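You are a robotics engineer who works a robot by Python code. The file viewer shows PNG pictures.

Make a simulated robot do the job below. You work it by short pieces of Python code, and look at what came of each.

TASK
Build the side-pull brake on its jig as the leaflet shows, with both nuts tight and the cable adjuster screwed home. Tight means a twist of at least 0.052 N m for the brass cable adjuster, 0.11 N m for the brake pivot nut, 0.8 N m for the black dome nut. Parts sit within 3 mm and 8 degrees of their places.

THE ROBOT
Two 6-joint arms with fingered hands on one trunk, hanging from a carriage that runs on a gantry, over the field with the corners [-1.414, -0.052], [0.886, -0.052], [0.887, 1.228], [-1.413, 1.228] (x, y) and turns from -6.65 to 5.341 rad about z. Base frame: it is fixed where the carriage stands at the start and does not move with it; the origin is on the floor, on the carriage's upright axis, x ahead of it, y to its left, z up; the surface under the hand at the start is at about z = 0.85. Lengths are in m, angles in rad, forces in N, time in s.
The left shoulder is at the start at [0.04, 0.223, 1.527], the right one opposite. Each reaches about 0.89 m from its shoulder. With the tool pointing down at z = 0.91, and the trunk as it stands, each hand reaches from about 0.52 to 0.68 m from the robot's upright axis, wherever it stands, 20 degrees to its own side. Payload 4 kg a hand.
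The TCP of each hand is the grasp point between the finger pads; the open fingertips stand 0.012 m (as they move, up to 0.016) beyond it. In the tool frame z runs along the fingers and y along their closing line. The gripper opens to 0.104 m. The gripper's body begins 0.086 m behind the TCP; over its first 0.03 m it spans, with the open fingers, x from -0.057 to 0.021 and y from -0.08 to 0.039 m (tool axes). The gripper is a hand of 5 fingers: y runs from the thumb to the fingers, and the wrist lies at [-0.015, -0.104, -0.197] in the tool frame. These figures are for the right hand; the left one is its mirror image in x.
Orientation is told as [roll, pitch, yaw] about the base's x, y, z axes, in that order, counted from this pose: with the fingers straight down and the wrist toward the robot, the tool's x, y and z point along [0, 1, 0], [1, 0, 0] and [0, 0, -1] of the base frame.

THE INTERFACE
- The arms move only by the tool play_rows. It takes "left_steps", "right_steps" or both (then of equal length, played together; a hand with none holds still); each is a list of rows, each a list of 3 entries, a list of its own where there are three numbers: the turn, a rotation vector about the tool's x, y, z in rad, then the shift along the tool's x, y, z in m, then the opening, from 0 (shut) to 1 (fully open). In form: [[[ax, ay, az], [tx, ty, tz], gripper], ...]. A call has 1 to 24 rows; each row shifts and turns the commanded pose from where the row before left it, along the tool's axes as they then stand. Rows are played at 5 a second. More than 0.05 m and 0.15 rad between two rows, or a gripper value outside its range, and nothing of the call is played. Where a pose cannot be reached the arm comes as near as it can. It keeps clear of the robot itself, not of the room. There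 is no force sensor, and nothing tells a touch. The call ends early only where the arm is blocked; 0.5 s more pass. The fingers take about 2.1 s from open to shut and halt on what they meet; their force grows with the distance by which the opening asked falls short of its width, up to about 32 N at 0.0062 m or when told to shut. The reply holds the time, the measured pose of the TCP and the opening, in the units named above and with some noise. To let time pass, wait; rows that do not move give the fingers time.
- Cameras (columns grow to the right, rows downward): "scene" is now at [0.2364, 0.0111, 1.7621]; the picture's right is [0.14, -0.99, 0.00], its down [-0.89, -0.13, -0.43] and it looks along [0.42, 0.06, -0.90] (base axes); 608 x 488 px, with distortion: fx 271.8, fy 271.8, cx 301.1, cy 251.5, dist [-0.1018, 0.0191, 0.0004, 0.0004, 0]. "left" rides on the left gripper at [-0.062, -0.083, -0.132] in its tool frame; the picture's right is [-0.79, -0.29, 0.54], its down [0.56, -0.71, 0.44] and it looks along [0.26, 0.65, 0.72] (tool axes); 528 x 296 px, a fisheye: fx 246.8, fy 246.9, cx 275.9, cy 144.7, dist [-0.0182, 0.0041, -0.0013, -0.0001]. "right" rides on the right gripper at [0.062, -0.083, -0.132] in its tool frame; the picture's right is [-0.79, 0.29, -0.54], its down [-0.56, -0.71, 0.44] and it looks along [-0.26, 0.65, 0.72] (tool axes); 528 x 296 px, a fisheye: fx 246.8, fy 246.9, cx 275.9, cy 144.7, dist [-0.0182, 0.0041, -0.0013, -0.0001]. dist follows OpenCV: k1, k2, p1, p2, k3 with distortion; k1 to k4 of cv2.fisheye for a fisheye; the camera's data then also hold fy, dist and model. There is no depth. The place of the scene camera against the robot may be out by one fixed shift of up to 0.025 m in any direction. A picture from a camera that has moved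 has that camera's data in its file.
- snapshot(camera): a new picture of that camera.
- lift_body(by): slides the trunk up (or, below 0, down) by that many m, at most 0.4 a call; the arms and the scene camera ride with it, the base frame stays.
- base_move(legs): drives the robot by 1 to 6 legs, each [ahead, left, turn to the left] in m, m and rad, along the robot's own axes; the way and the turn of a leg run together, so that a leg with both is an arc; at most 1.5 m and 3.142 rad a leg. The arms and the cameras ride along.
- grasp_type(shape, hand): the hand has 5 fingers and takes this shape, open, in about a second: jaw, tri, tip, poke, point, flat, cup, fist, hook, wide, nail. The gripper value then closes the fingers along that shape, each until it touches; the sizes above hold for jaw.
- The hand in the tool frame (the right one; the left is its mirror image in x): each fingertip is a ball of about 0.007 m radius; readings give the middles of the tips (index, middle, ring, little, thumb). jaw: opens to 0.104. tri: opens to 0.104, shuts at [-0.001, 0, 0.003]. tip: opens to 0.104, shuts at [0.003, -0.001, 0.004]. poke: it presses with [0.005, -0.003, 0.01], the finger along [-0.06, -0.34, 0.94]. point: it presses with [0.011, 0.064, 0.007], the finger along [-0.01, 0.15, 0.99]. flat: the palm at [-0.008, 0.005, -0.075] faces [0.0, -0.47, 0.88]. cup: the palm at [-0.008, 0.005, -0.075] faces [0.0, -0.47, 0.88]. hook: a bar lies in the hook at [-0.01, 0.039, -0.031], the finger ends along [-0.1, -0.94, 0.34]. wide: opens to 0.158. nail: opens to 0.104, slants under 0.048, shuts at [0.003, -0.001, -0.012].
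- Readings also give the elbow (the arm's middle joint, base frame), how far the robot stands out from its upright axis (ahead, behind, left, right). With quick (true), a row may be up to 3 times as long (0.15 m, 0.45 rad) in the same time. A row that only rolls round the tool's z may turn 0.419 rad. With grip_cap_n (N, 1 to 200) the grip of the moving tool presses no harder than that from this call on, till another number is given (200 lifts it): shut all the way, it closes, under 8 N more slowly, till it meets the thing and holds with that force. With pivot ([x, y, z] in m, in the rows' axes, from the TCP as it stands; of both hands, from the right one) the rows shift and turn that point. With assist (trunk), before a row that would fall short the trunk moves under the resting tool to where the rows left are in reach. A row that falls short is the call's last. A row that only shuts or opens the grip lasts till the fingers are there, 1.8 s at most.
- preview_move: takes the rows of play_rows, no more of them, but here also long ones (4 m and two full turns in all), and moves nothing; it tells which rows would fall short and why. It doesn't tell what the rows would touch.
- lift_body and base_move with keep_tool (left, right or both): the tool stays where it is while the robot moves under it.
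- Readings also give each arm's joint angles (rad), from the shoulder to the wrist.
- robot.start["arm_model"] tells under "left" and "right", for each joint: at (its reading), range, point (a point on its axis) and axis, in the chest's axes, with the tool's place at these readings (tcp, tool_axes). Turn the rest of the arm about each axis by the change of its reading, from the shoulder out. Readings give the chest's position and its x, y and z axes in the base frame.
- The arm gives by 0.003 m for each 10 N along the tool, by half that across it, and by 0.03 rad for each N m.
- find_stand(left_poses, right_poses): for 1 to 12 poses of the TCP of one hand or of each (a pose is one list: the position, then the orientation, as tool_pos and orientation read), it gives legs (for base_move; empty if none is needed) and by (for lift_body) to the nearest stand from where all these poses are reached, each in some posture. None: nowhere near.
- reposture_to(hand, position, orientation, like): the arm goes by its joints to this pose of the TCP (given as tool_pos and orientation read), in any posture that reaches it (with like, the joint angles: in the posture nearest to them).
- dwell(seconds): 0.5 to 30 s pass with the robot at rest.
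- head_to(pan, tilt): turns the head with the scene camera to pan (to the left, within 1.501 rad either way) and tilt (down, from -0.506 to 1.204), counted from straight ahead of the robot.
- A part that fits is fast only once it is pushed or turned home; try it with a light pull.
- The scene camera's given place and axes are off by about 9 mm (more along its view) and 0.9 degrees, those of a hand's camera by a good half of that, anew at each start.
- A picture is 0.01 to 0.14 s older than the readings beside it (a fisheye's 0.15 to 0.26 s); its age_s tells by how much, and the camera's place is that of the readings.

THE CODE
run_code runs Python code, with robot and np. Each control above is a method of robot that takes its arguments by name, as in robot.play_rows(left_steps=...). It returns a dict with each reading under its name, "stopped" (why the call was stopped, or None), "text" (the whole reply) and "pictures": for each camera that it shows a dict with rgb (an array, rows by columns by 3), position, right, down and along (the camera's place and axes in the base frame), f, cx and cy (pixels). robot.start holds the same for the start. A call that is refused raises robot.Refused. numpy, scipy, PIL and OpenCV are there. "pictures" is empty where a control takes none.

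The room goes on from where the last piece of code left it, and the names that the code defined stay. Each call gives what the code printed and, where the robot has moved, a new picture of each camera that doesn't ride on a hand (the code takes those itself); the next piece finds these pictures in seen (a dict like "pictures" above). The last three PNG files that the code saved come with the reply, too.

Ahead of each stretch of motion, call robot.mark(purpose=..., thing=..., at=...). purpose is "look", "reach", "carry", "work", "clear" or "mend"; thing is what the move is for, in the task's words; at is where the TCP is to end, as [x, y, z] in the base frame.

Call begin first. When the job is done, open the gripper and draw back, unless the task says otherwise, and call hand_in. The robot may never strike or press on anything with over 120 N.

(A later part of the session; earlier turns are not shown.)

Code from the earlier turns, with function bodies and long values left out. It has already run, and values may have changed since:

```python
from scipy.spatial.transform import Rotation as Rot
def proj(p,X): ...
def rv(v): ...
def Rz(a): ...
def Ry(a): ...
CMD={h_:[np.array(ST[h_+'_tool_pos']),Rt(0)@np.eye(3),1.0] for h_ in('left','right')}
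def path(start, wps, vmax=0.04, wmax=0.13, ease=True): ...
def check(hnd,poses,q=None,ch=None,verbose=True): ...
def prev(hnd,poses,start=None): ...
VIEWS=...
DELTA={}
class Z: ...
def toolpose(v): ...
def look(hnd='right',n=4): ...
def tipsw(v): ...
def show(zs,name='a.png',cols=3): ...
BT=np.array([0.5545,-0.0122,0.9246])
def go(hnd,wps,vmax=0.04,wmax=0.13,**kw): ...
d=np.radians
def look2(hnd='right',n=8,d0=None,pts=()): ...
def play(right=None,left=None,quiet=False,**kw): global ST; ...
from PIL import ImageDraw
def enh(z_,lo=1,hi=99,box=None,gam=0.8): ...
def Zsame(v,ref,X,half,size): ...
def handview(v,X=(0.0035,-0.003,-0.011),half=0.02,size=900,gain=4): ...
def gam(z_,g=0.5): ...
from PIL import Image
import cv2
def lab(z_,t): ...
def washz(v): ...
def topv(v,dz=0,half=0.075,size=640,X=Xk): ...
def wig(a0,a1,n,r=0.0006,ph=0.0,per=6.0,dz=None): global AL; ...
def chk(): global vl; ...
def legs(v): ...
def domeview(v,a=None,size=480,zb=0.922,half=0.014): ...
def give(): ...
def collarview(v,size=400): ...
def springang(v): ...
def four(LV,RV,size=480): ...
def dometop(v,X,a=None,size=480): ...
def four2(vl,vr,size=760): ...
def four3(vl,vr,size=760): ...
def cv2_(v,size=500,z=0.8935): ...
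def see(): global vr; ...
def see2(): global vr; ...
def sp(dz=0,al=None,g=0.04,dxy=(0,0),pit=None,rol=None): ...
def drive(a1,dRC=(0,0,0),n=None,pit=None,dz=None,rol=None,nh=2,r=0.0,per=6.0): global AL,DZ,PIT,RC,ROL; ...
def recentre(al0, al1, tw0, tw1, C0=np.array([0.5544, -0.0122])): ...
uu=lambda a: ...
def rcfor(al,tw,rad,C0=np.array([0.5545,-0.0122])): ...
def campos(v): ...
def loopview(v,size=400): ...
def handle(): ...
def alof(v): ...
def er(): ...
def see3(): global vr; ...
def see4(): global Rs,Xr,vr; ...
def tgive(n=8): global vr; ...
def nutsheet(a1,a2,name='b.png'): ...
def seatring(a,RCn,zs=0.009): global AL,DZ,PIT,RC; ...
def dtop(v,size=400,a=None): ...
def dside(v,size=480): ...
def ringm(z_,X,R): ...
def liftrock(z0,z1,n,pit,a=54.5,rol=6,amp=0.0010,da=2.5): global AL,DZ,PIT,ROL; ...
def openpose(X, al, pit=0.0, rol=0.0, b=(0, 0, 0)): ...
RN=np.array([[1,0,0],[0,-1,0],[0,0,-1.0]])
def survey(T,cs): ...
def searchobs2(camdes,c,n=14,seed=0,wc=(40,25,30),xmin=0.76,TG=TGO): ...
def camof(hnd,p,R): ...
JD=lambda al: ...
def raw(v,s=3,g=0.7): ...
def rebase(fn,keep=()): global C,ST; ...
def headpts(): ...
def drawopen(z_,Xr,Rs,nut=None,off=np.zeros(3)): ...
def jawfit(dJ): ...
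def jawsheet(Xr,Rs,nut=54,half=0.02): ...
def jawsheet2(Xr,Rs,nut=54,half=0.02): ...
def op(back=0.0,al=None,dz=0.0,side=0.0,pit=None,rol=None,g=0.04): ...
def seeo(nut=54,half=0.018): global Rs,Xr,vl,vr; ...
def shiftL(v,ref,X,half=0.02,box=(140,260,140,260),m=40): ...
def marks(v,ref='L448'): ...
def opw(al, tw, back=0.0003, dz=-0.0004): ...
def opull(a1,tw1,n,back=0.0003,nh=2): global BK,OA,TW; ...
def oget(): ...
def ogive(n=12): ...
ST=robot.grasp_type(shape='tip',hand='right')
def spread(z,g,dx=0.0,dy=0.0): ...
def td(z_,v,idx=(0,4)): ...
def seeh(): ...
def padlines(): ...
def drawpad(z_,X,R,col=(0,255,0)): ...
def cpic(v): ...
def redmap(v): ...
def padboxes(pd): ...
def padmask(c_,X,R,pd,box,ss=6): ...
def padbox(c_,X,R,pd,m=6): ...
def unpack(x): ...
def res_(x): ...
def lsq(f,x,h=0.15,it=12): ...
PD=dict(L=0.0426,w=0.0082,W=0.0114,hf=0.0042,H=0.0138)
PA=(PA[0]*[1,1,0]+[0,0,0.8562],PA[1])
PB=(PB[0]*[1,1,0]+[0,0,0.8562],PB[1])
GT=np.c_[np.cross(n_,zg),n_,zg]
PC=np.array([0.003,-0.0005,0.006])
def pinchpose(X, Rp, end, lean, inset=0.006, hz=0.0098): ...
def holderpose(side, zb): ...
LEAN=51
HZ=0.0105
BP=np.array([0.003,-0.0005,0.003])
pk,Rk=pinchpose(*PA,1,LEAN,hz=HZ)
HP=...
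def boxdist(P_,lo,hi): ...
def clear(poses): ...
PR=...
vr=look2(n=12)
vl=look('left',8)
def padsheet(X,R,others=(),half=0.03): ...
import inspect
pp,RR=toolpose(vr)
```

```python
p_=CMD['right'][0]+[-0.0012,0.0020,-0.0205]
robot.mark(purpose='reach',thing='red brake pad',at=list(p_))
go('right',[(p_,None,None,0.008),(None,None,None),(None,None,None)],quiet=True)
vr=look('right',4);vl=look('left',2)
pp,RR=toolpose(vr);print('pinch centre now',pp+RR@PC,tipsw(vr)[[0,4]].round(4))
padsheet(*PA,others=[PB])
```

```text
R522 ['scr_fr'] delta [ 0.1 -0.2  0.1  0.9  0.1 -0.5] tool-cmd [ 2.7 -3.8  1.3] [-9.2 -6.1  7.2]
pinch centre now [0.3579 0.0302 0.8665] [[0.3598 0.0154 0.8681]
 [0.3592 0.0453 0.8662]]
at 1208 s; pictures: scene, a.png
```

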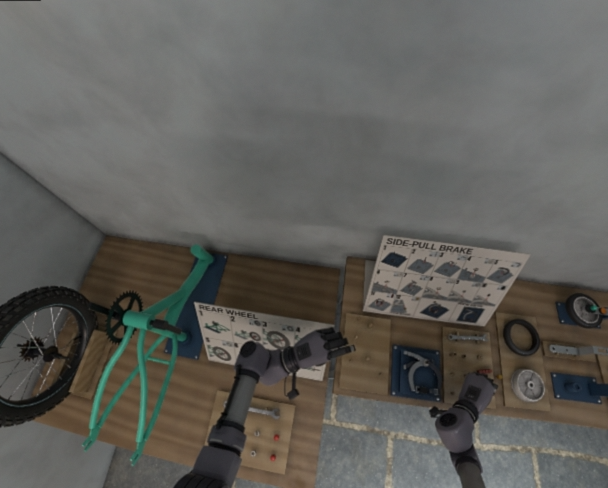

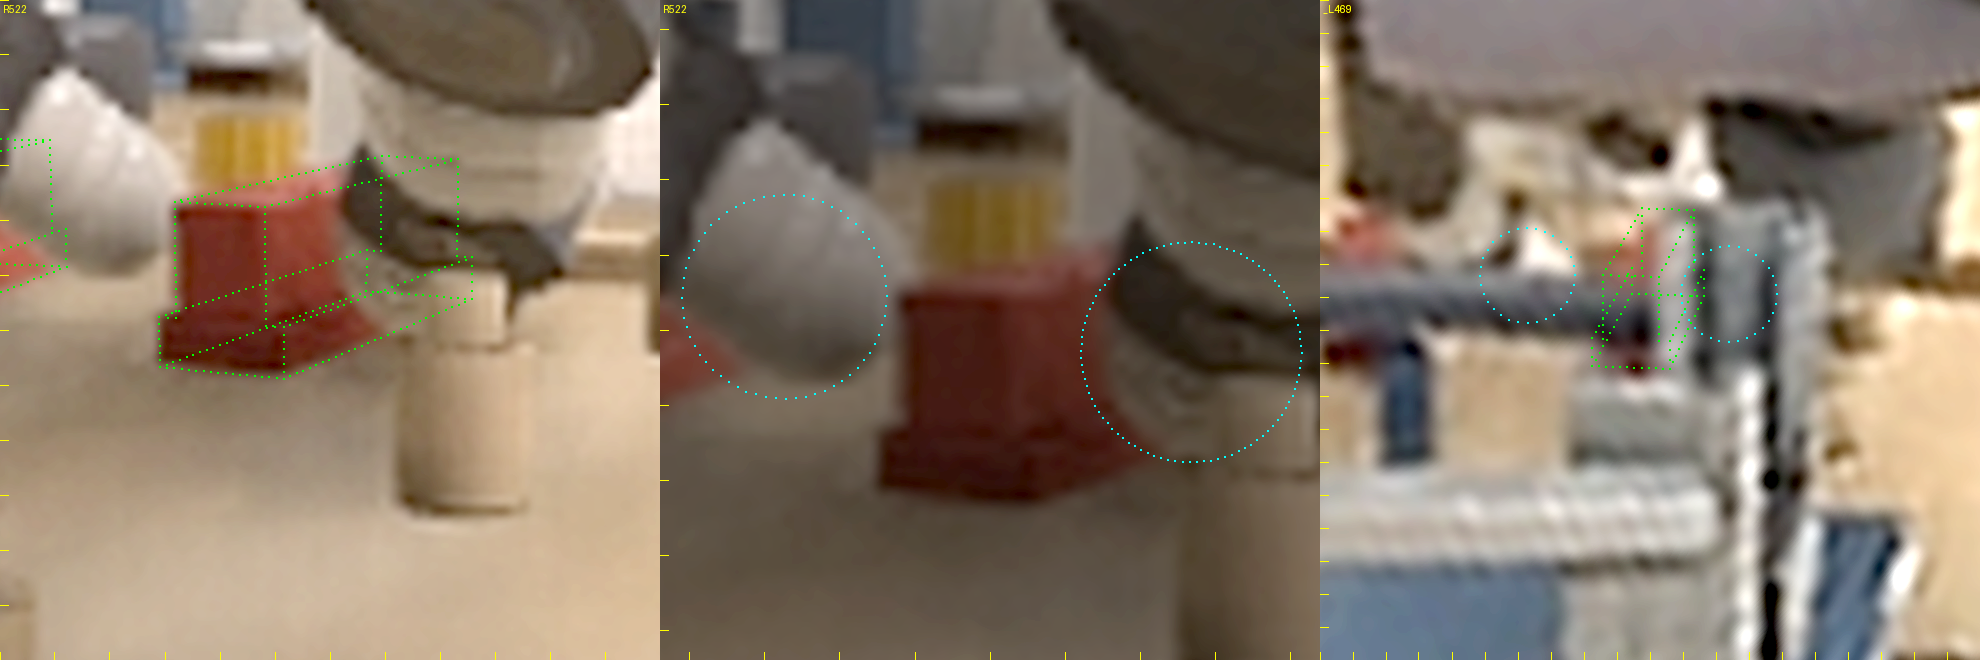

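```python
p_=CMD['right'][0]+[0,0.0012,0]
go('right',[(p_,None,0.11),(None,None,0.02),(None,None,None),(None,None,None)],quiet=True,grip_cap_n=8)
vr=look('right',4);vl=look('left',2)
pp,RR=toolpose(vr);print('pinch centre now',pp+RR@PC,tipsw(vr)[[0,4]].round(4),ST['right_width'],VIEWS[vr][1]['tips'][[0,4]])
padsheet(*PA,others=[PB])
```

```text
R523 ['scr_fr'] delta [ 0.5 -0.3 -0.   0.8  1.3 -1.3] tool-cmd [ 3.1 -3.2  2.8] [-7.5 -3.8  7.6]
pinch centre now [0.3582 0.032  0.868 ] [[0.3616 0.0242 0.87  ]
 [0.3603 0.0427 0.8714]] 0.0076 [[ 0.0056  0.0072  0.0029]
 [-0.0009 -0.0101  0.0012]]
at 1210 s; pictures: scene, a.png
```

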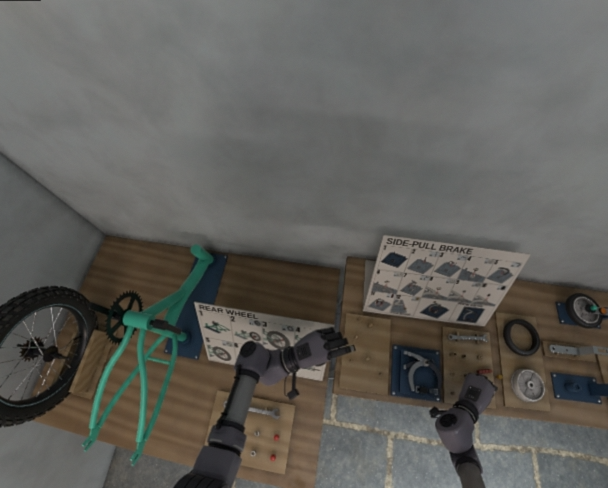

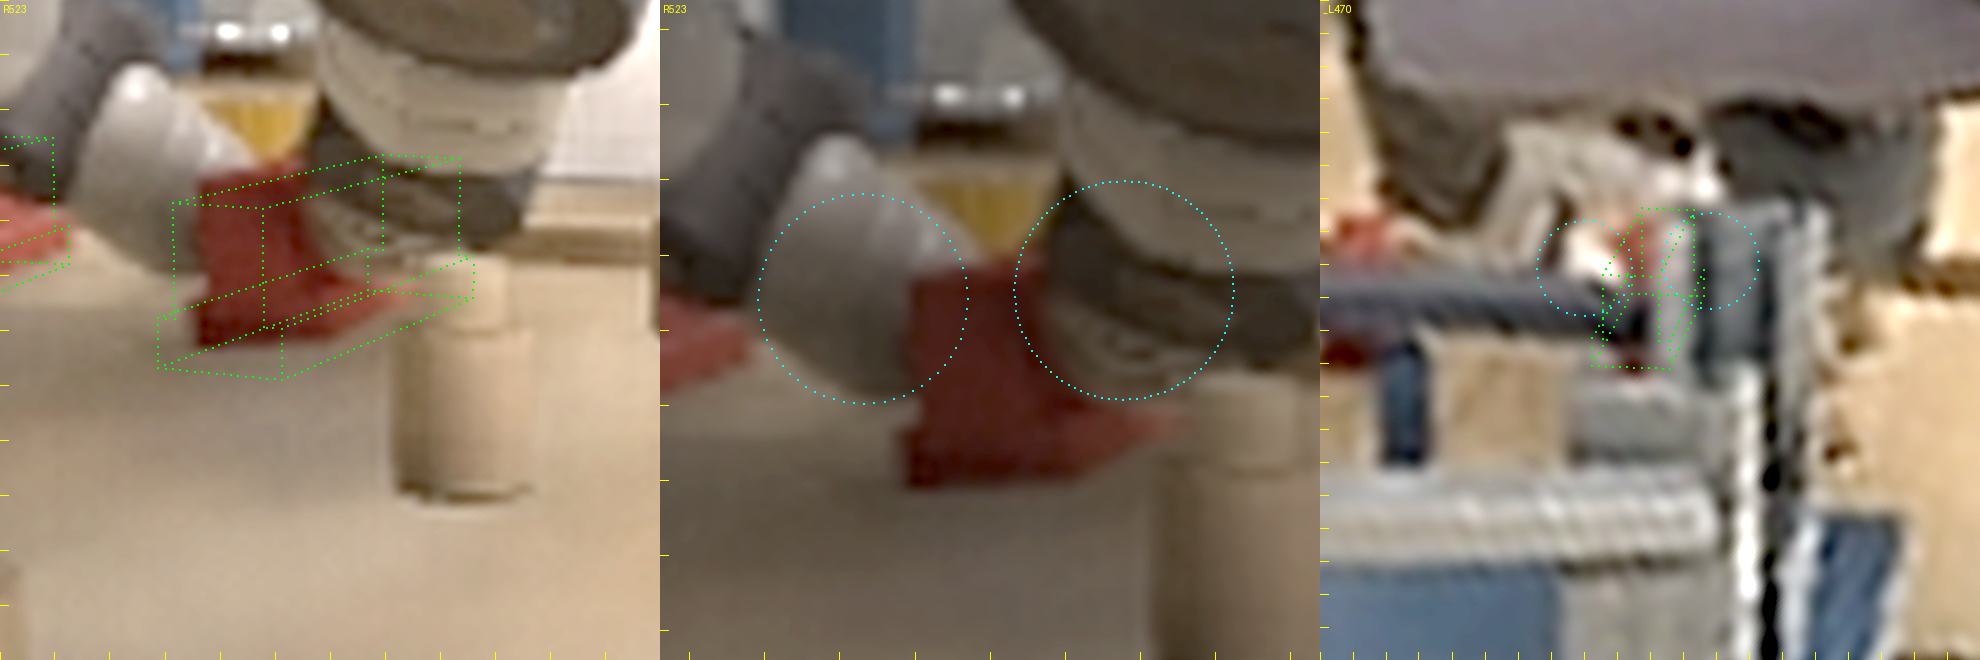

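```python
p_=CMD['right'][0]+[0,0,0.014]
robot.mark(purpose='carry',thing='red brake pad',at=list(pinchpose(*holderpose(1,0.923),1,LEAN,hz=HZ)[0]))
go('right',[(p_,None,None,0.005),(None,None,None),(None,None,None)],quiet=True)
vr=look('right',6);vl=look('left',2)
pp,RR=toolpose(vr);print('pinch centre now',pp+RR@PC,tipsw(vr)[[0,4]].round(4),ST['right_width'],VIEWS[vr][1]['tips'][[0,4]])
show([td(gam(handview(v,PC,0.025,660,gain=1),0.6),v) for v in ('R522','R523',vr)],cols=3)
```

```text
R524 ['scr_fr'] delta [ 0.1  0.1 -0.1 -0.3  0.2 -0. ] tool-cmd [ 2.8 -2.6  1.1] [-6.2 -6.2  6.6]
pinch centre now [0.358  0.0326 0.8803] [[0.3613 0.0248 0.8823]
 [0.3601 0.0433 0.8837]] 0.0076 [[ 0.0056  0.0072  0.0029]
 [-0.0009 -0.0101  0.0012]]
at 1211 s; pictures: scene, a.png
```

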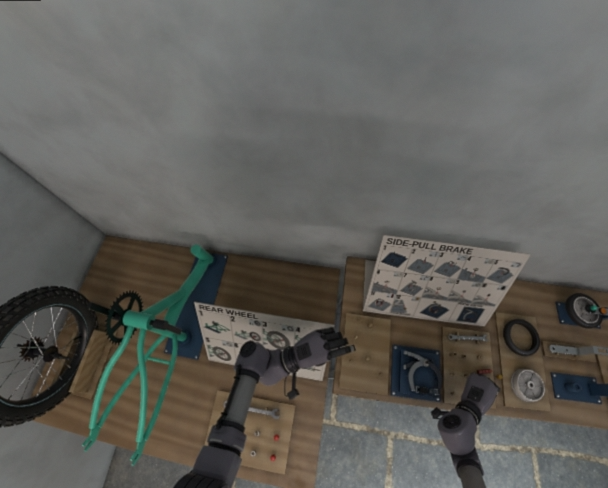

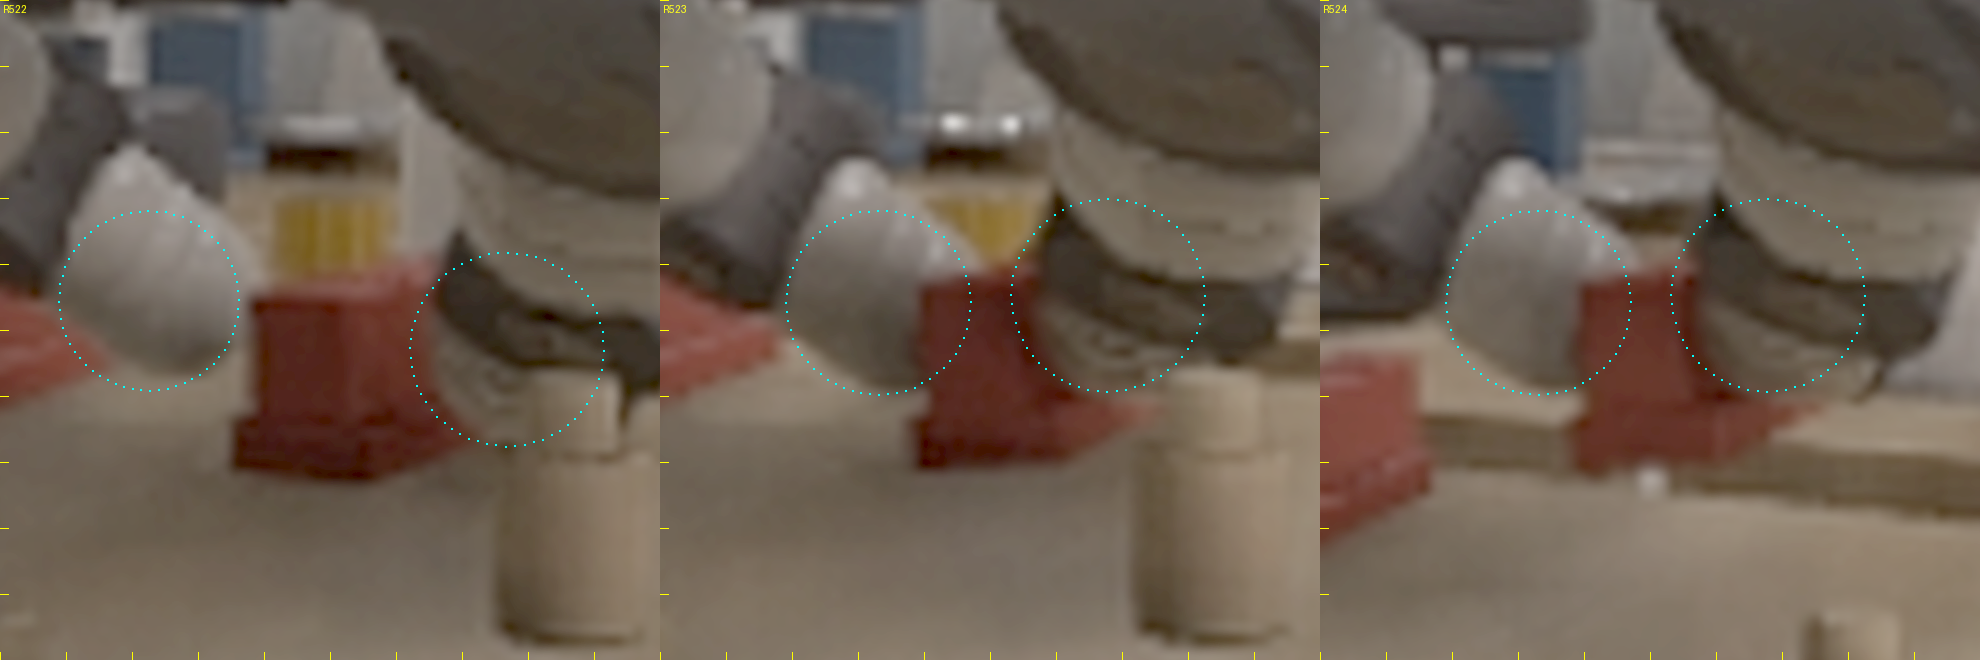

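```python
v=vr;c_=cpic(v);u0=np.array(proj(c_,toolpose(v)[0]+toolpose(v)[1]@PC));print(u0)
bx=(int(u0[0])-32,int(u0[1])-26,int(u0[0])+22,int(u0[1])+34)
def crop(v,bx,s=11,f=None):
    im=np.array(VIEWS[v][1]['rgb'],float) if f is None else f
    a=im[bx[1]:bx[3],bx[0]:bx[2]]
    if f is None:a=255*(np.clip(a,0,255)/160).clip(0,1)**0.7
    else:a=np.dstack([a*255]*3)
    return Image.fromarray(a.astype(np.uint8)).resize(((bx[2]-bx[0])*s,(bx[3]-bx[1])*s),Image.BICUBIC)
ims=[crop('R523',bx),crop(vr,bx),crop(vr,bx,f=redmap(vr))]
W_=Image.new('RGB',(sum(i.width for i in ims),ims[0].height));x_=0
for i in ims:W_.paste(i,(x_,0));x_+=i.width
W_.save('a.png');print(bx)
```

```text
[270.2272 195.1593]
(238, 169, 292, 229)
at 1211 s; pictures: a.png
```

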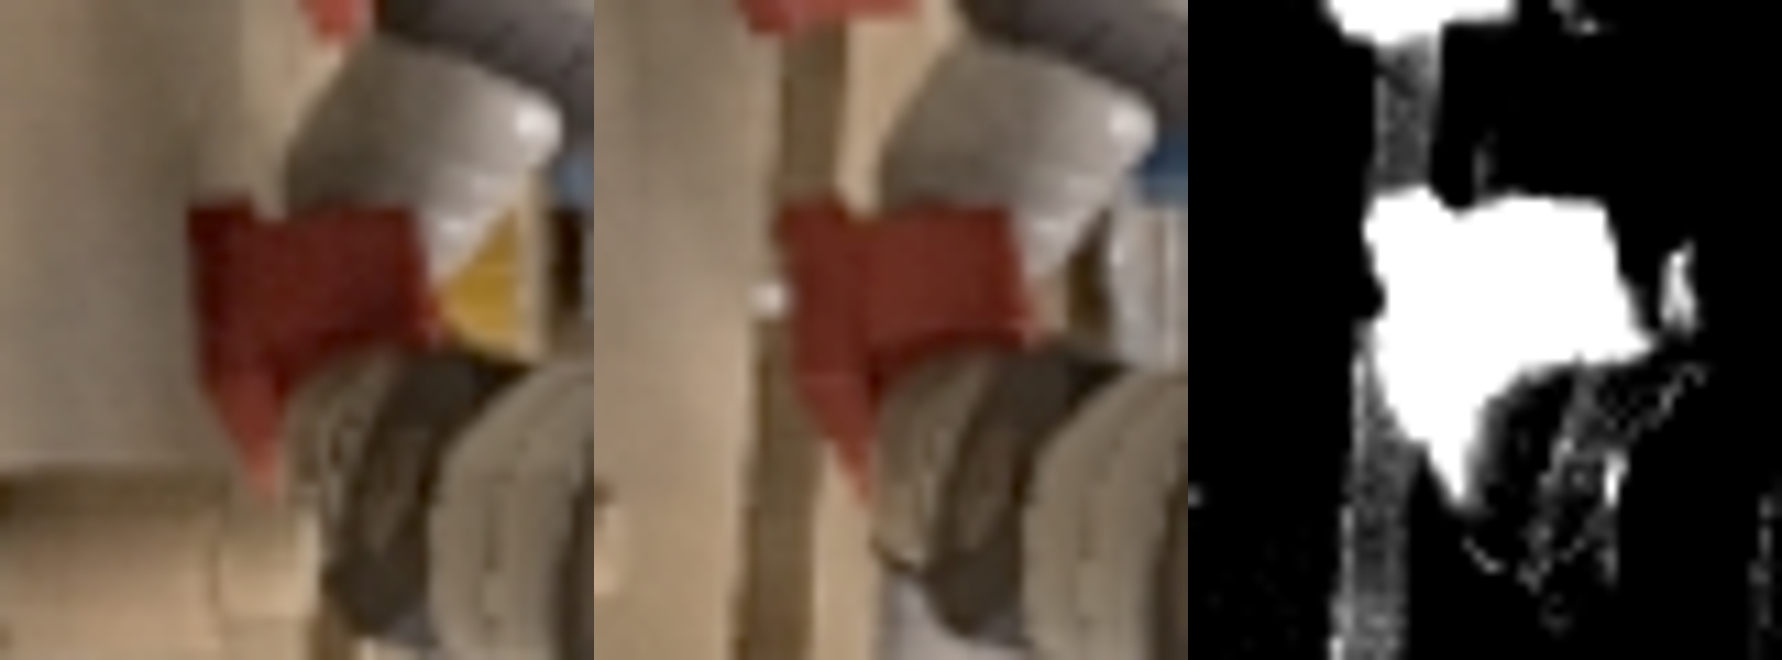

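```python
def redness(v):
    im=np.array(VIEWS[v][1]['rgb'],np.float32);r,g,b=im[...,0],im[...,1],im[...,2];return (r-g)/(r+g+b+12)
print(redness('R523')[200,250:282].round(2));print(redness('R523')[182:216,260].round(2))
def redm2(v,lo=0.07,hi=0.30):return np.clip((redness(v)-lo)/(hi-lo),0,1)
def polymask(bx,poly,s=11):
    m=np.ones(((bx[3]-bx[1])*s,(bx[2]-bx[0])*s),np.uint8)*255
    for p in poly:cv2.fillPoly(m,[np.array(p,np.int32)],0)
    return cv2.resize(m.astype(np.float32)/255,(bx[2]-bx[0],bx[3]-bx[1]),interpolation=cv2.INTER_AREA)
WT=polymask(bx,[[(255,660),(255,420),(300,345),(400,310),(594,310),(594,660)],[(0,0),(594,0),(594,110),(0,110)],[(455,0),(594,0),(594,660),(455,660)]])
# in-hand pose at first touch (R522) as prior
p2,R2_=toolpose('R522');Xh0=R2_.T@(PA[0]-p2);Rh0=R2_.T@PA[1]
def inhand(x):  # x: shift of near-end (pad axes, mm), rotvec (pad axes, deg) about the pinch
    o_=np.array([PD['L']/2-0.006,0,0.0105]);R=Rh0@rv(d(x[3:]));return Xh0+Rh0@(o_+x[:3]*1e-3)-R@o_,R
def padw(v,x):
    pp,RR=toolpose(v);X,R=inhand(x);return pp+RR@X,RR@R
def resR(v,x,WT=WT,bx=bx):
    return ((padmask(cpic(v),*padw(v,x),PD,bx)-redm2(v)[bx[1]:bx[3],bx[0]:bx[2]])*WT).ravel()/0.2
for v in ('R523','R524'):
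    x_,c2=lsq(lambda x:np.r_[resR(v,x),x/np.array([1,2,2,15,4,6])],np.array([0,1,1,8,0,0.]),h=np.array([.15,.15,.15,.7,.7,.7]))
    print(v,x_.round(2),c2)
XH=x_
show([drawpad(gam(Z(v,padw(v,XH)[0]+[0.012,0,0.007],0.02,'side',660),0.6),*padw(v,XH)) for v in ('R523','R524')],cols=2)
```

```text
[0.07 0.07 0.07 0.07 0.08 0.14 0.31 0.49 0.43 0.39 0.39 0.41 0.47 0.47 0.46 0.45 0.46 0.53 0.46 0.41 0.38 0.33 0.3  0.3  0.34 0.41 0.37 0.24 0.25 0.22 0.15
 0.13]
[0.07 0.07 0.07 0.08 0.12 0.23 0.42 0.51 0.42 0.43 0.46 0.43 0.46 0.44 0.44 0.42 0.41 0.41 0.39 0.39 0.4  0.38 0.37 0.36 0.37 0.38 0.34 0.32 0.26 0.21 0.18
 0.15 0.11 0.1 ]
R523 [-0.58  0.04  0.96  7.37  0.88  0.84] 290.0978101808818
R524 [ 0.03 -0.15  0.76  5.69 -1.33  8.91] 360.2615320280065
at 1211 s; pictures: a.png
```

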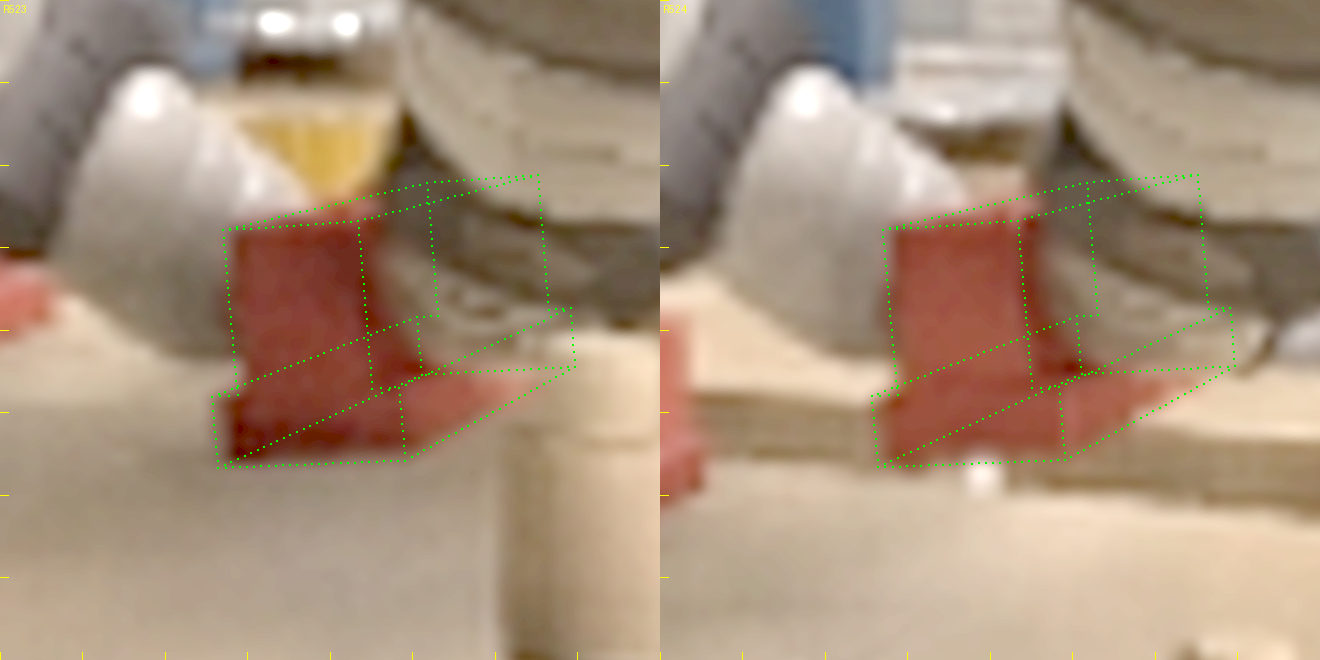

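```python
XH=np.array([-0.5,0,0.9,7,0.5,2.])
def toolfor(X,R,x):
    Xh,Rh=inhand(x);Rt_=R@Rh.T;return X-Rt_@Xh,Rt_
ph,Rh_=toolfor(*holderpose(1,0.928),XH);print(ph,Rh_)
p0=CMD['right'][0];R0_=CMD['right'][1]
wps=[(p0+[0.005,0,0.04],R0_@rv(0.1*Rot.from_matrix(R0_.T@Rh_).as_rotvec()),None),(np.array([0.46,0.05,0.99]),R0_@rv(0.6*Rot.from_matrix(R0_.T@Rh_).as_rotvec()),None),(ph-BP+[-0.01,0,0.02],Rh_,None),(ph-BP,None,None,0.012)]
poses=path(CMD['right'],wps,0.03,0.12);print(len(poses),check('right',poses,verbose=False));clear(poses)
Xh,Rh=inhand(XH)
for p in poses:
    c=p[0]+BP+p[1]@Xh;A=np.array([c+p[1]@Rh@b for B in padboxes(PD) for b in B]);print(p[0].round(3),'pad low',A[:,2].min().round(3),'x',A[:,0].min().round(3),A[:,0].max().round(3))
print(prev('right',poses[:24]))
```

```text
[0.5668 0.0658 0.9663] [[ 0.6891 -0.3697  0.6232]
 [-0.3637 -0.9204 -0.1438]
 [ 0.6268 -0.1276 -0.7687]]
17 (np.float64(9.586168695946067e-06), np.float64(0.34429681176420546), np.float64(0.23573265745216665), array([-0.7561,  0.5108,  1.8882,  0.8957, -0.34  ,  0.4364]))
to brake [0.035 0.081 0.083 0.085 0.054 0.053 0.047 0.048 0.074 0.126 0.037 0.051 0.134] 
lowest [0.899 0.926 0.954 0.919 0.953 0.95  0.968 0.964 0.988 1.023 0.936 0.936 1.029]
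[0.36  0.036 0.905] pad low 0.89 x 0.325 0.369
[0.363 0.036 0.925] pad low 0.907 x 0.328 0.373
[0.377 0.038 0.935] pad low 0.912 x 0.343 0.388
[0.391 0.04  0.944] pad low 0.918 x 0.358 0.403
[0.404 0.042 0.953] pad low 0.924 x 0.374 0.419
[0.418 0.044 0.962] pad low 0.93 x 0.391 0.434
[0.432 0.046 0.972] pad low 0.937 x 0.407 0.449
[0.446 0.048 0.981] pad low 0.945 x 0.424 0.464
[0.46 0.05 0.99] pad low 0.953 x 0.442 0.478
[0.476 0.053 0.989] pad low 0.951 x 0.461 0.494
[0.491 0.055 0.988] pad low 0.949 x 0.48 0.51
[0.507 0.058 0.987] pad low 0.948 x 0.5 0.526
[0.523 0.061 0.986] pad low 0.948 x 0.519 0.542
[0.538 0.064 0.984] pad low 0.948 x 0.539 0.557
[0.554 0.066 0.983] pad low 0.948 x 0.559 0.572
[0.559 0.066 0.973] pad low 0.938 x 0.564 0.577
[0.564 0.066 0.963] pad low 0.928 x 0.569 0.582
every row is in reach
at 1211 s; pictures: scene
```

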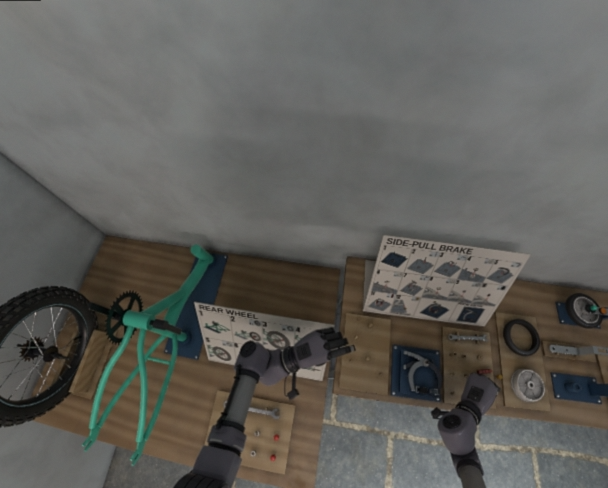

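```python
play(right=poses+[poses[-1]]*2,quiet=True)
vr=look('right',6);vl=look('left',6);marks(vl)
print(ST['right_width'])
def padsheet2(x,zc=0.93,side=1):
    X,R=padw(vr,x);c_=np.array([BT[0]+side*0.022,0.0657,zc])
    show([drawpad(gam(Z(vr,c_,0.035,'side',660),0.7),X,R),gam(handview(vr,PC,0.025,660,gain=1),0.6),drawpad(enh(Zsame(vl,'L448',c_,0.045,660),0.5,99.5),X,R)],cols=3)
    print('pad',X.round(4),'low end',(X-side*R[:,0]*PD['L']/2).round(4),'rot err',np.degrees(Rot.from_matrix(R@holderpose(side,0)[1].T).as_rotvec()).round(1))
padsheet2(XH,0.94)
```

```text
R525 ['scr_fl', 'scr_fr'] delta [-0.2  1.7 -0.3 -1.  -0.2 -0.3] tool-cmd [ 1.7 -2.3  4.5] [-9.6 -4.7  4.9]
L472 deck (0.7, 0.9, 0.99) {'dome': (0.3, 0.3, 0.73), 'lever': (0.3, 0.1, 0.95), 'sholder': (-5.7, -2.8, 0.8), 'eye': (-6.6, 1.3, 0.53)}
0.007
pad [0.5812 0.0638 0.9509] low end [0.5813 0.0636 0.9296] rot err [-0.5 -0.3  0.3]
at 1215 s; pictures: scene, a.png
```

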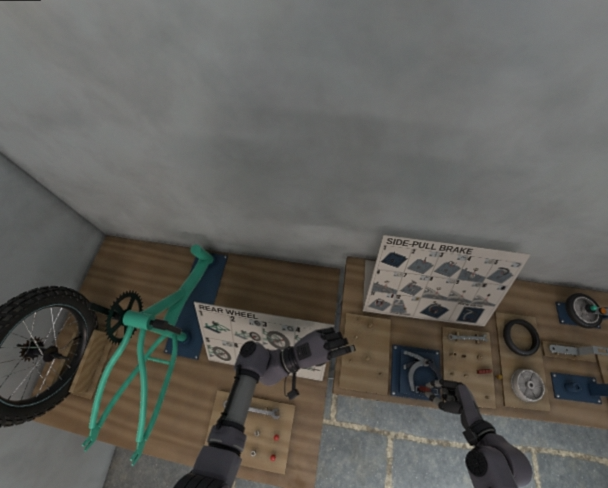

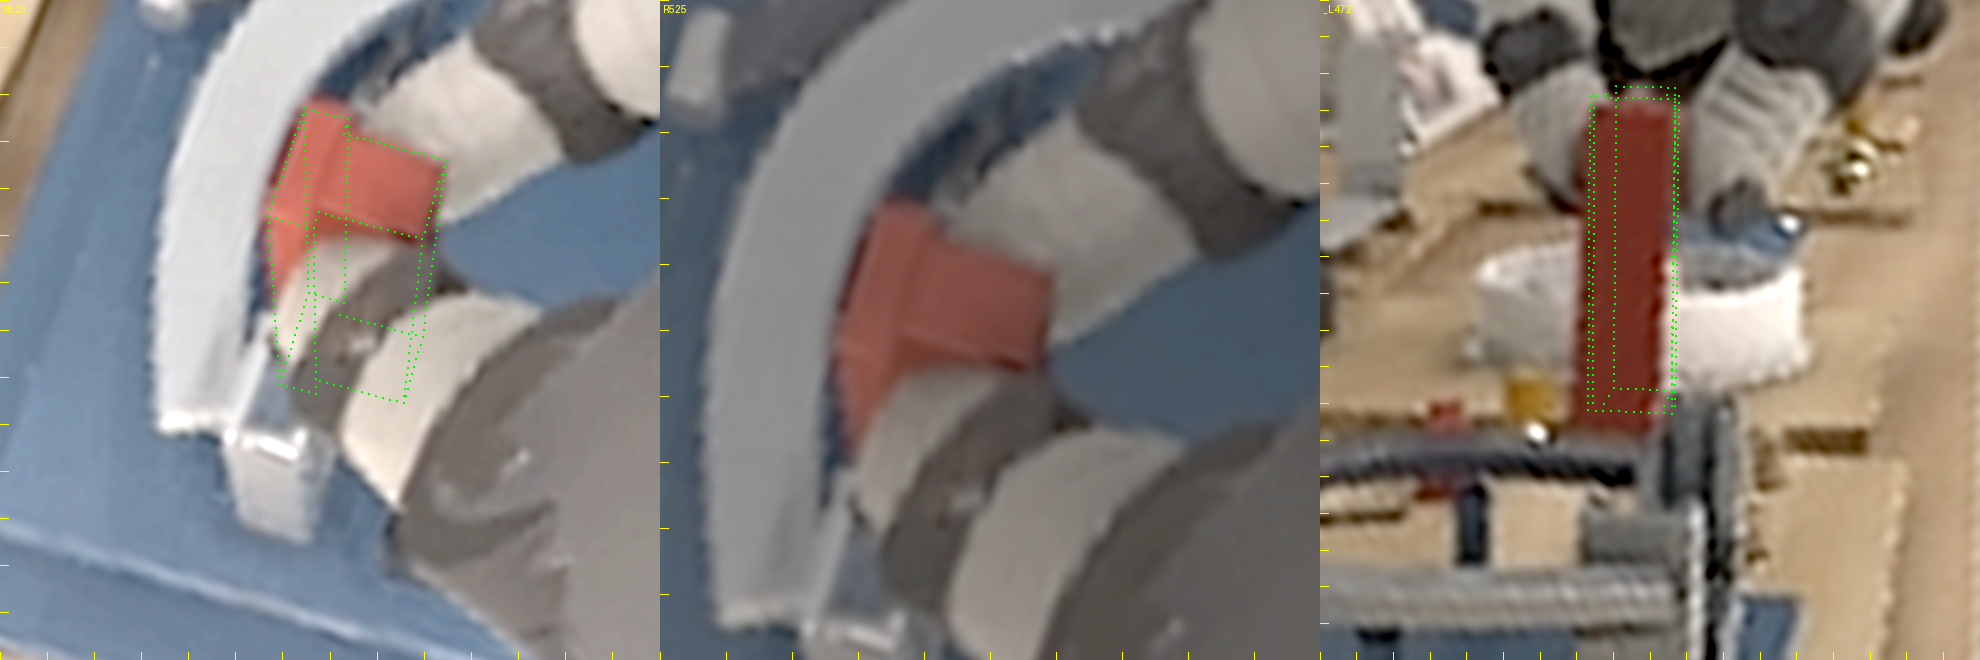

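```python
def holderlines(side,z=0.919,dy=0.0,dx=0.0):
    yc=0.0657+dy;f=lambda a,b:[BT[0]+dx+side*a,yc+b,z]
    return [np.array([f(0.0231,-0.0064),f(0.0285,-0.0064),f(0.0285,0.0064),f(0.0231,0.0064)]),np.array([f(0.022,-0.0088),f(0.031,-0.0088),f(0.031,0.0088),f(0.022,0.0088)])]
def drawh(z_,side=1,col=(0,200,255),**k):
    z_.d=ImageDraw.Draw(z_.im)
    for l_ in holderlines(side,**k):z_.line(l_,col)
    return z_
c_=np.array([0.578,0.0657,0.922])
show([gam(Zsame(vl,'L448',c_,0.025,660),0.7),drawh(drawpad(gam(Zsame(vl,'L448',c_,0.025,660),0.7),*padw(vr,XH))),drawh(gam(Zsame('L467','L448',c_,0.025,660),0.7))],cols=3)
show([gam(Z(vr,c_,0.022,'top',660),0.7),drawh(drawpad(gam(Z(vr,c_,0.022,'top',660),0.7),*padw(vr,XH)))],'b.png',cols=2)
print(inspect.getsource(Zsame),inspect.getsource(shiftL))
```

```text
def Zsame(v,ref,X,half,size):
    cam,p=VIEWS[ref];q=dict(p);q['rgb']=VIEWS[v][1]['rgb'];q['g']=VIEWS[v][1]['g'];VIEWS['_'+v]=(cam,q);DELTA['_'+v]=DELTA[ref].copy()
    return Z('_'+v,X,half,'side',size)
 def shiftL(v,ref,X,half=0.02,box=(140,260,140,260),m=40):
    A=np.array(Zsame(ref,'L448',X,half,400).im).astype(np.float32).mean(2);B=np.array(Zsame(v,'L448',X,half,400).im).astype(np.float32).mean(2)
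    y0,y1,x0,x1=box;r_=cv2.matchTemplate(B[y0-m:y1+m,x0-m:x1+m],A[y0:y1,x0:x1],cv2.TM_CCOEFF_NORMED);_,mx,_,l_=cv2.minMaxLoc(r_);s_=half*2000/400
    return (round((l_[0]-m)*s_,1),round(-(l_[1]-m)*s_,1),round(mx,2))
at 1215 s; pictures: a.png, b.png
```

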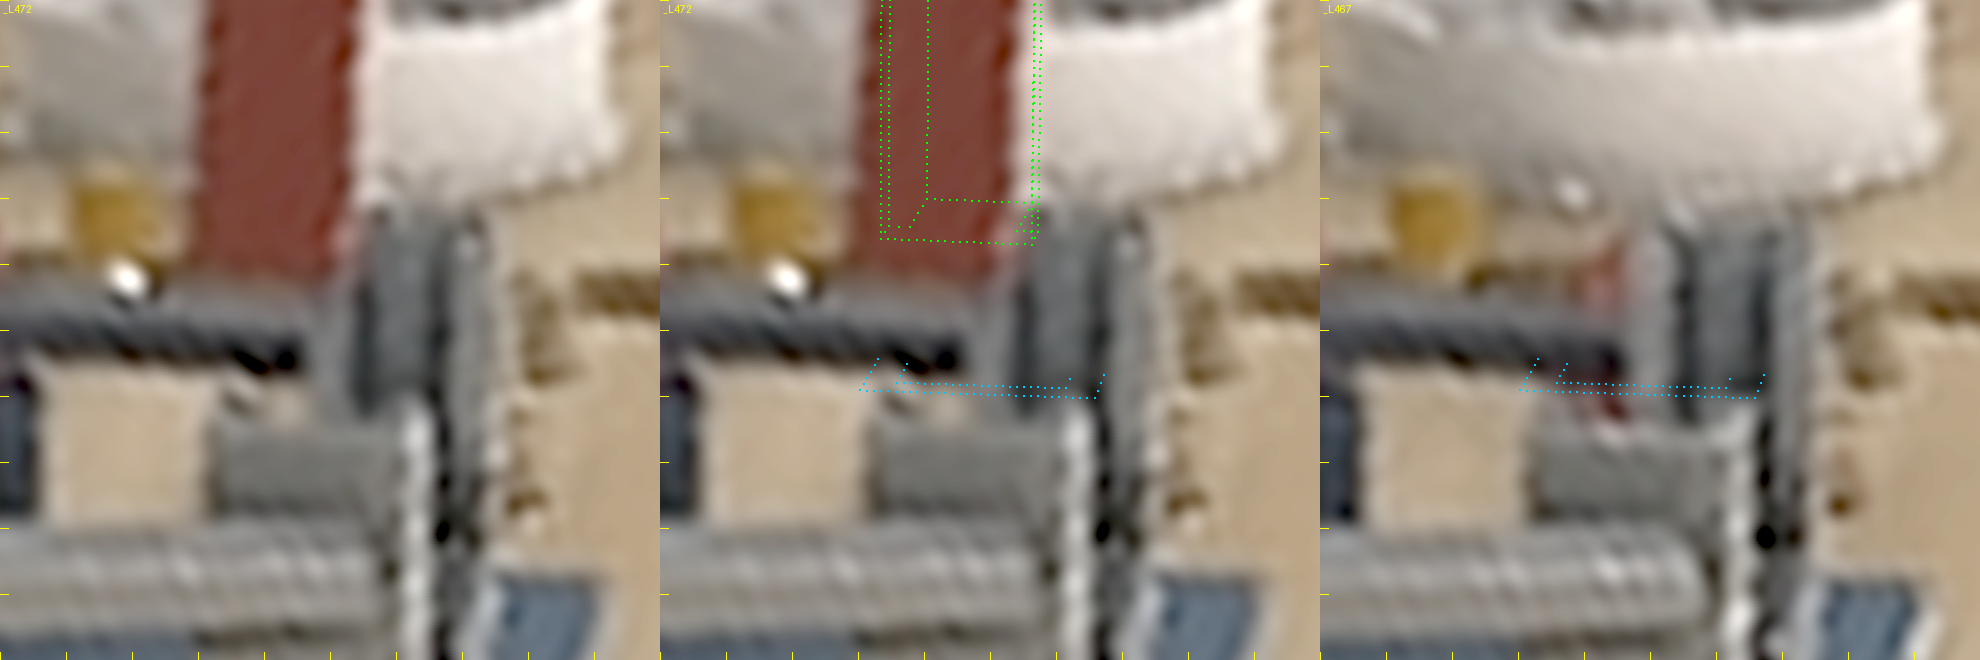

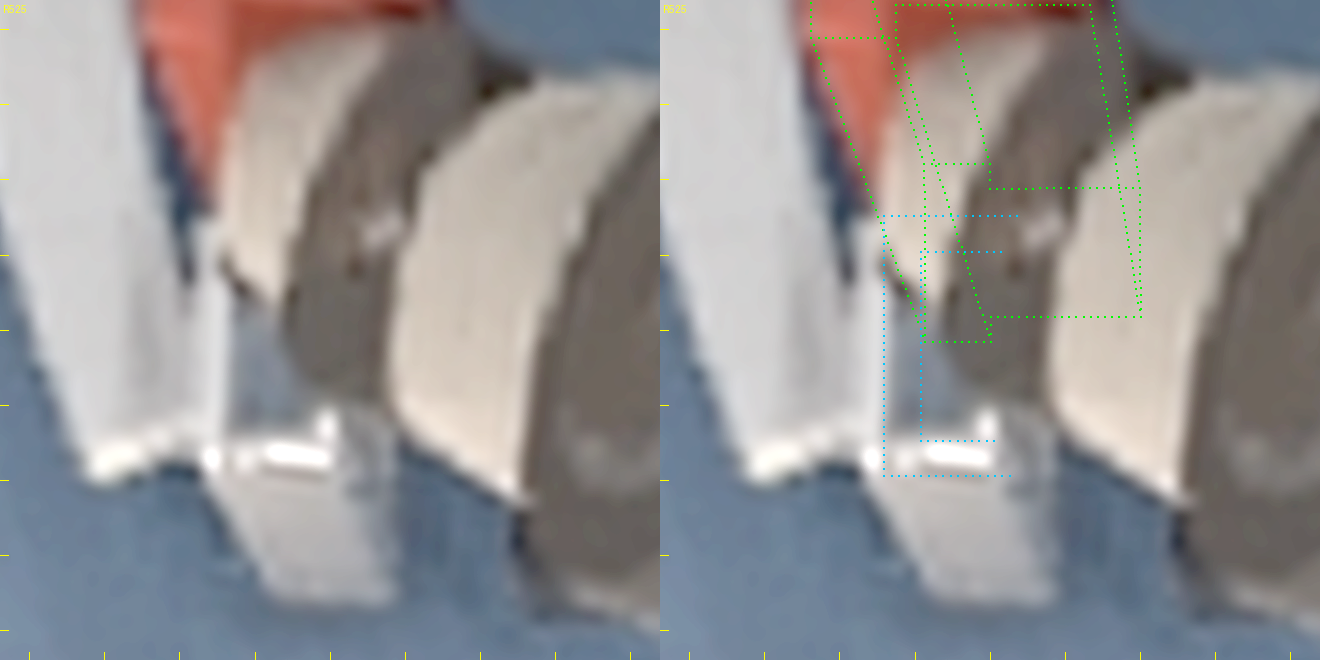

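```python
def rg(v):
    im=np.array(VIEWS[v][1]['rgb'],np.float32);return im[...,0]-im[...,1]
ul=np.array(proj(cpic(vl),padw(vr,XH)[0]));bl=(int(ul[0])-22,int(ul[1])-22,int(ul[0])+22,int(ul[1])+22)
ims=[crop(vr,bx),crop(vr,bx,f=np.clip((rg(vr)+5)/70,0,1)),crop(vl,bl,15)]
W_=Image.new('RGB',(sum(i.width for i in ims),ims[0].height));x_=0
for i in ims:W_.paste(i,(x_,0));x_+=i.width
W_.save('a.png');print(bl)
print(rg(vr)[198,250:282].round(0));print(rg(vr)[182:216,259].round(0));print(rg(vl)[int(ul[1]),bl[0]:bl[2]].round(0));print(rg(vl)[bl[1]:bl[3],int(ul[0])].round(0))
```

```text
(447, 167, 491, 211)
[ 1.  1.  1.  8. 21. 36. 46. 48. 48. 47. 44. 44. 43. 44. 44. 42. 42. 40. 38. 35. 32. 29. 24. 22. 19. 16. 12.  7.  3. -1. -4. -6.]
[-4. -2.  6. 19. 33. 41. 45. 45. 44. 45. 45. 46. 44. 46. 45. 46. 47. 47. 49. 51. 52. 51. 50. 49. 48. 45. 40. 32. 23. 14.  7.  1. -3. -4.]
[11. 14. 16. 17. 17. 18. 18. 18. 18. 18. 16. 13. 11.  9. 10. 13. 18. 25. 31. 35. 35. 35. 35. 35. 35. 36. 31. 20. 10.  7.  8.  9. 10. 10.  9. 10. 10.  8.  8.
  7.  9. 12. 15. 17.]
[ 3.  3.  3.  4.  4.  5.  6.  8. 10. 13. 17. 21. 26. 30. 32. 34. 35. 35. 35. 35. 35. 34. 35. 35. 35. 35. 36. 36. 35. 34. 34. 32. 30. 27. 23. 19. 17. 18. 19.
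 22. 24. 22. 17.  9.]
at 1215 s; pictures: a.png
```

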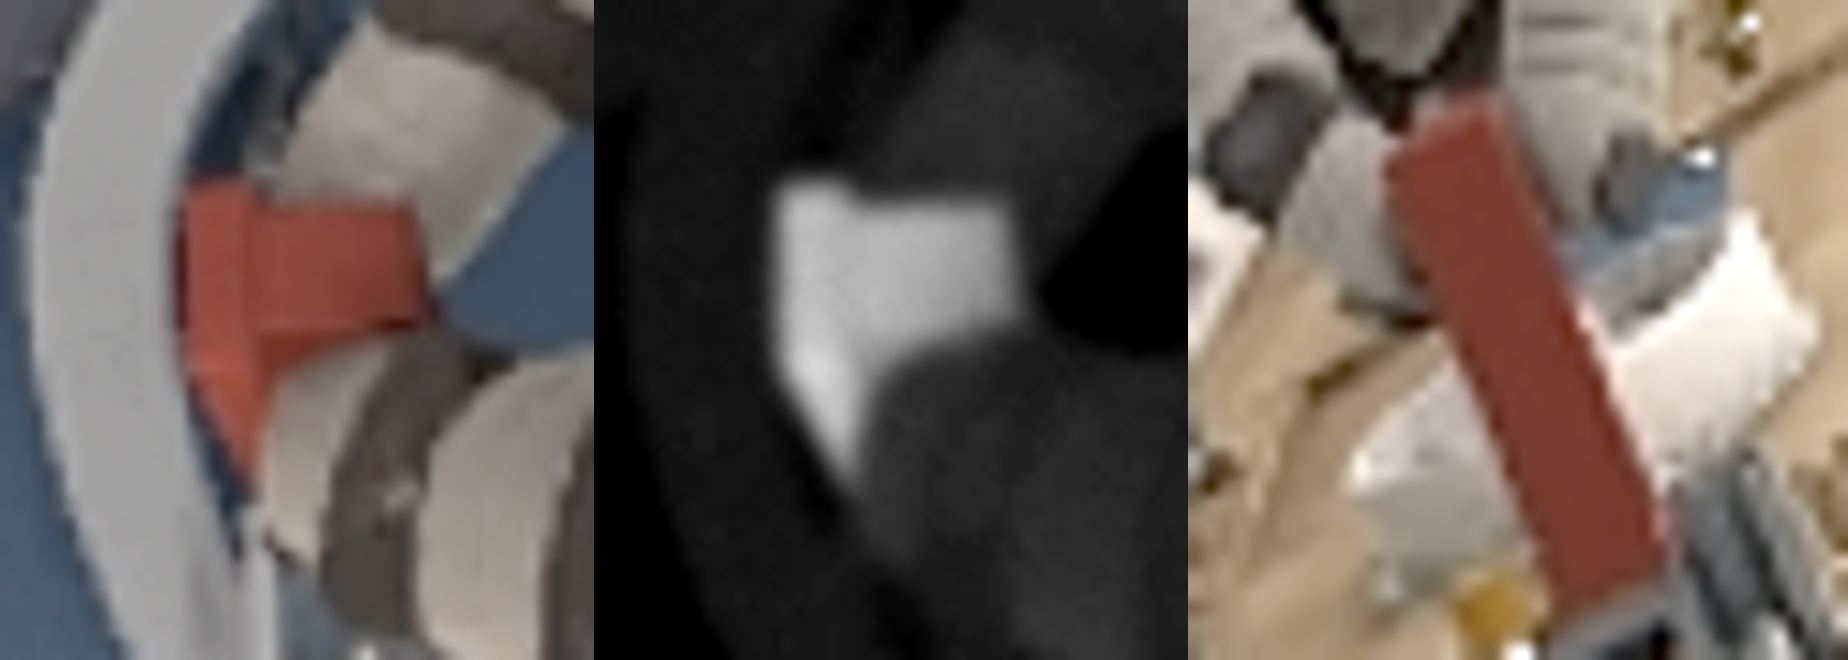

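```python
def cL():return cpic('L448')
def pm(c_,X,R,box,sig):return cv2.GaussianBlur(padmask(c_,X,R,PD,box),(0,0),sig)
def lin(m,t,w):  # fit t ~ a*m+b inside weights
    A=np.c_[m.ravel(),np.ones(m.size)]*w.ravel()[:,None];k=np.linalg.lstsq(A,t.ravel()*w.ravel(),rcond=None)[0];return (A@k-t.ravel()*w.ravel())
WT2=polymask(bx,[[(230,660),(230,420),(275,330),(400,290),(594,290),(594,660)]])
def fitpad(vr,vl,x0,WTr=WT2,bxr=bx,off0=(0,0),zcut=None,side=1):
    ul=np.array(proj(cL(),padw(vr,x0)[0]));bl=(int(ul[0])-22,int(ul[1])-22,int(ul[0])+22,int(ul[1])+22)
    tR=rg(vr)[bxr[1]:bxr[3],bxr[0]:bxr[2]];tL=rg(vl)[bl[1]:bl[3],bl[0]:bl[2]]
    X,R=padw(vr,x0);wL=(cv2.dilate(padmask(cL(),X+[0,-0.001,-0.002],R,PD,bl),np.ones((7,7)))>0.3).astype(float)
    if zcut is not None:
        yy,xx=np.mgrid[bl[1]:bl[3],bl[0]:bl[2]];a=np.array(proj(cL(),np.array([X[0],0.05,zcut])));b=np.array(proj(cL(),np.array([X[0],0.08,zcut])));up=np.array(proj(cL(),np.array([X[0],0.065,zcut+0.01])))
        f=lambda x,y:(b[0]-a[0])*(y-a[1])-(b[1]-a[1])*(x-a[0]);wL*=(f(xx,yy)*f(*up)>0)
    def f(x):
        X,R=padw(vr,x[:6]);o=np.array([0,x[6],x[7]])*1e-3
        return np.r_[lin(pm(cpic(vr),X,R,bxr,0.8),tR,WTr)/6,lin(pm(cL(),X+o,R,bl,0.8),tL,wL)/3,(x[:6]-x0)/np.array([1,2,2,15,8,8]),(x[6:]-off0)/3]
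    x,c2=lsq(f,np.r_[x0,off0],h=np.array([.15,.15,.15,.7,.5,.5,.2,.2]));return x,c2
x_,c2=fitpad(vr,vl,XH);print(x_.round(2),c2)
XH=x_[:6];OL=np.array([0,x_[6],x_[7]])*1e-3
def padsheet3(side=1):
    X,R=padw(vr,XH);c_=np.array([BT[0]+side*0.022,0.0657,0.935]);lo=X-side*R[:,0]*PD['L']/2
    show([drawh(drawpad(gam(Z(vr,(X+lo)/2,0.025,'top',660),0.7),X,R),side),drawh(drawpad(gam(Zsame(vl,'L448',c_,0.04,660),0.7),X+OL,R),side),gam(Zsame(vl,'L448',[c_[0],0.0657,0.92],0.02,660),0.7)],cols=3)
    print('pad',X.round(4),'low end',lo.round(4),'rot err',np.degrees(Rot.from_matrix(R@holderpose(side,0)[1].T).as_rotvec()).round(1))
padsheet3()
```

```text
[-3.53 -1.99 -0.32  1.69 -0.8   5.18  2.69  1.06] 2113.631861835991
pad [0.5824 0.0599 0.9481] low end [0.5828 0.0585 0.9268] rot err [-3.8 -1.3 -5.1]
at 1215 s; pictures: a.png
```

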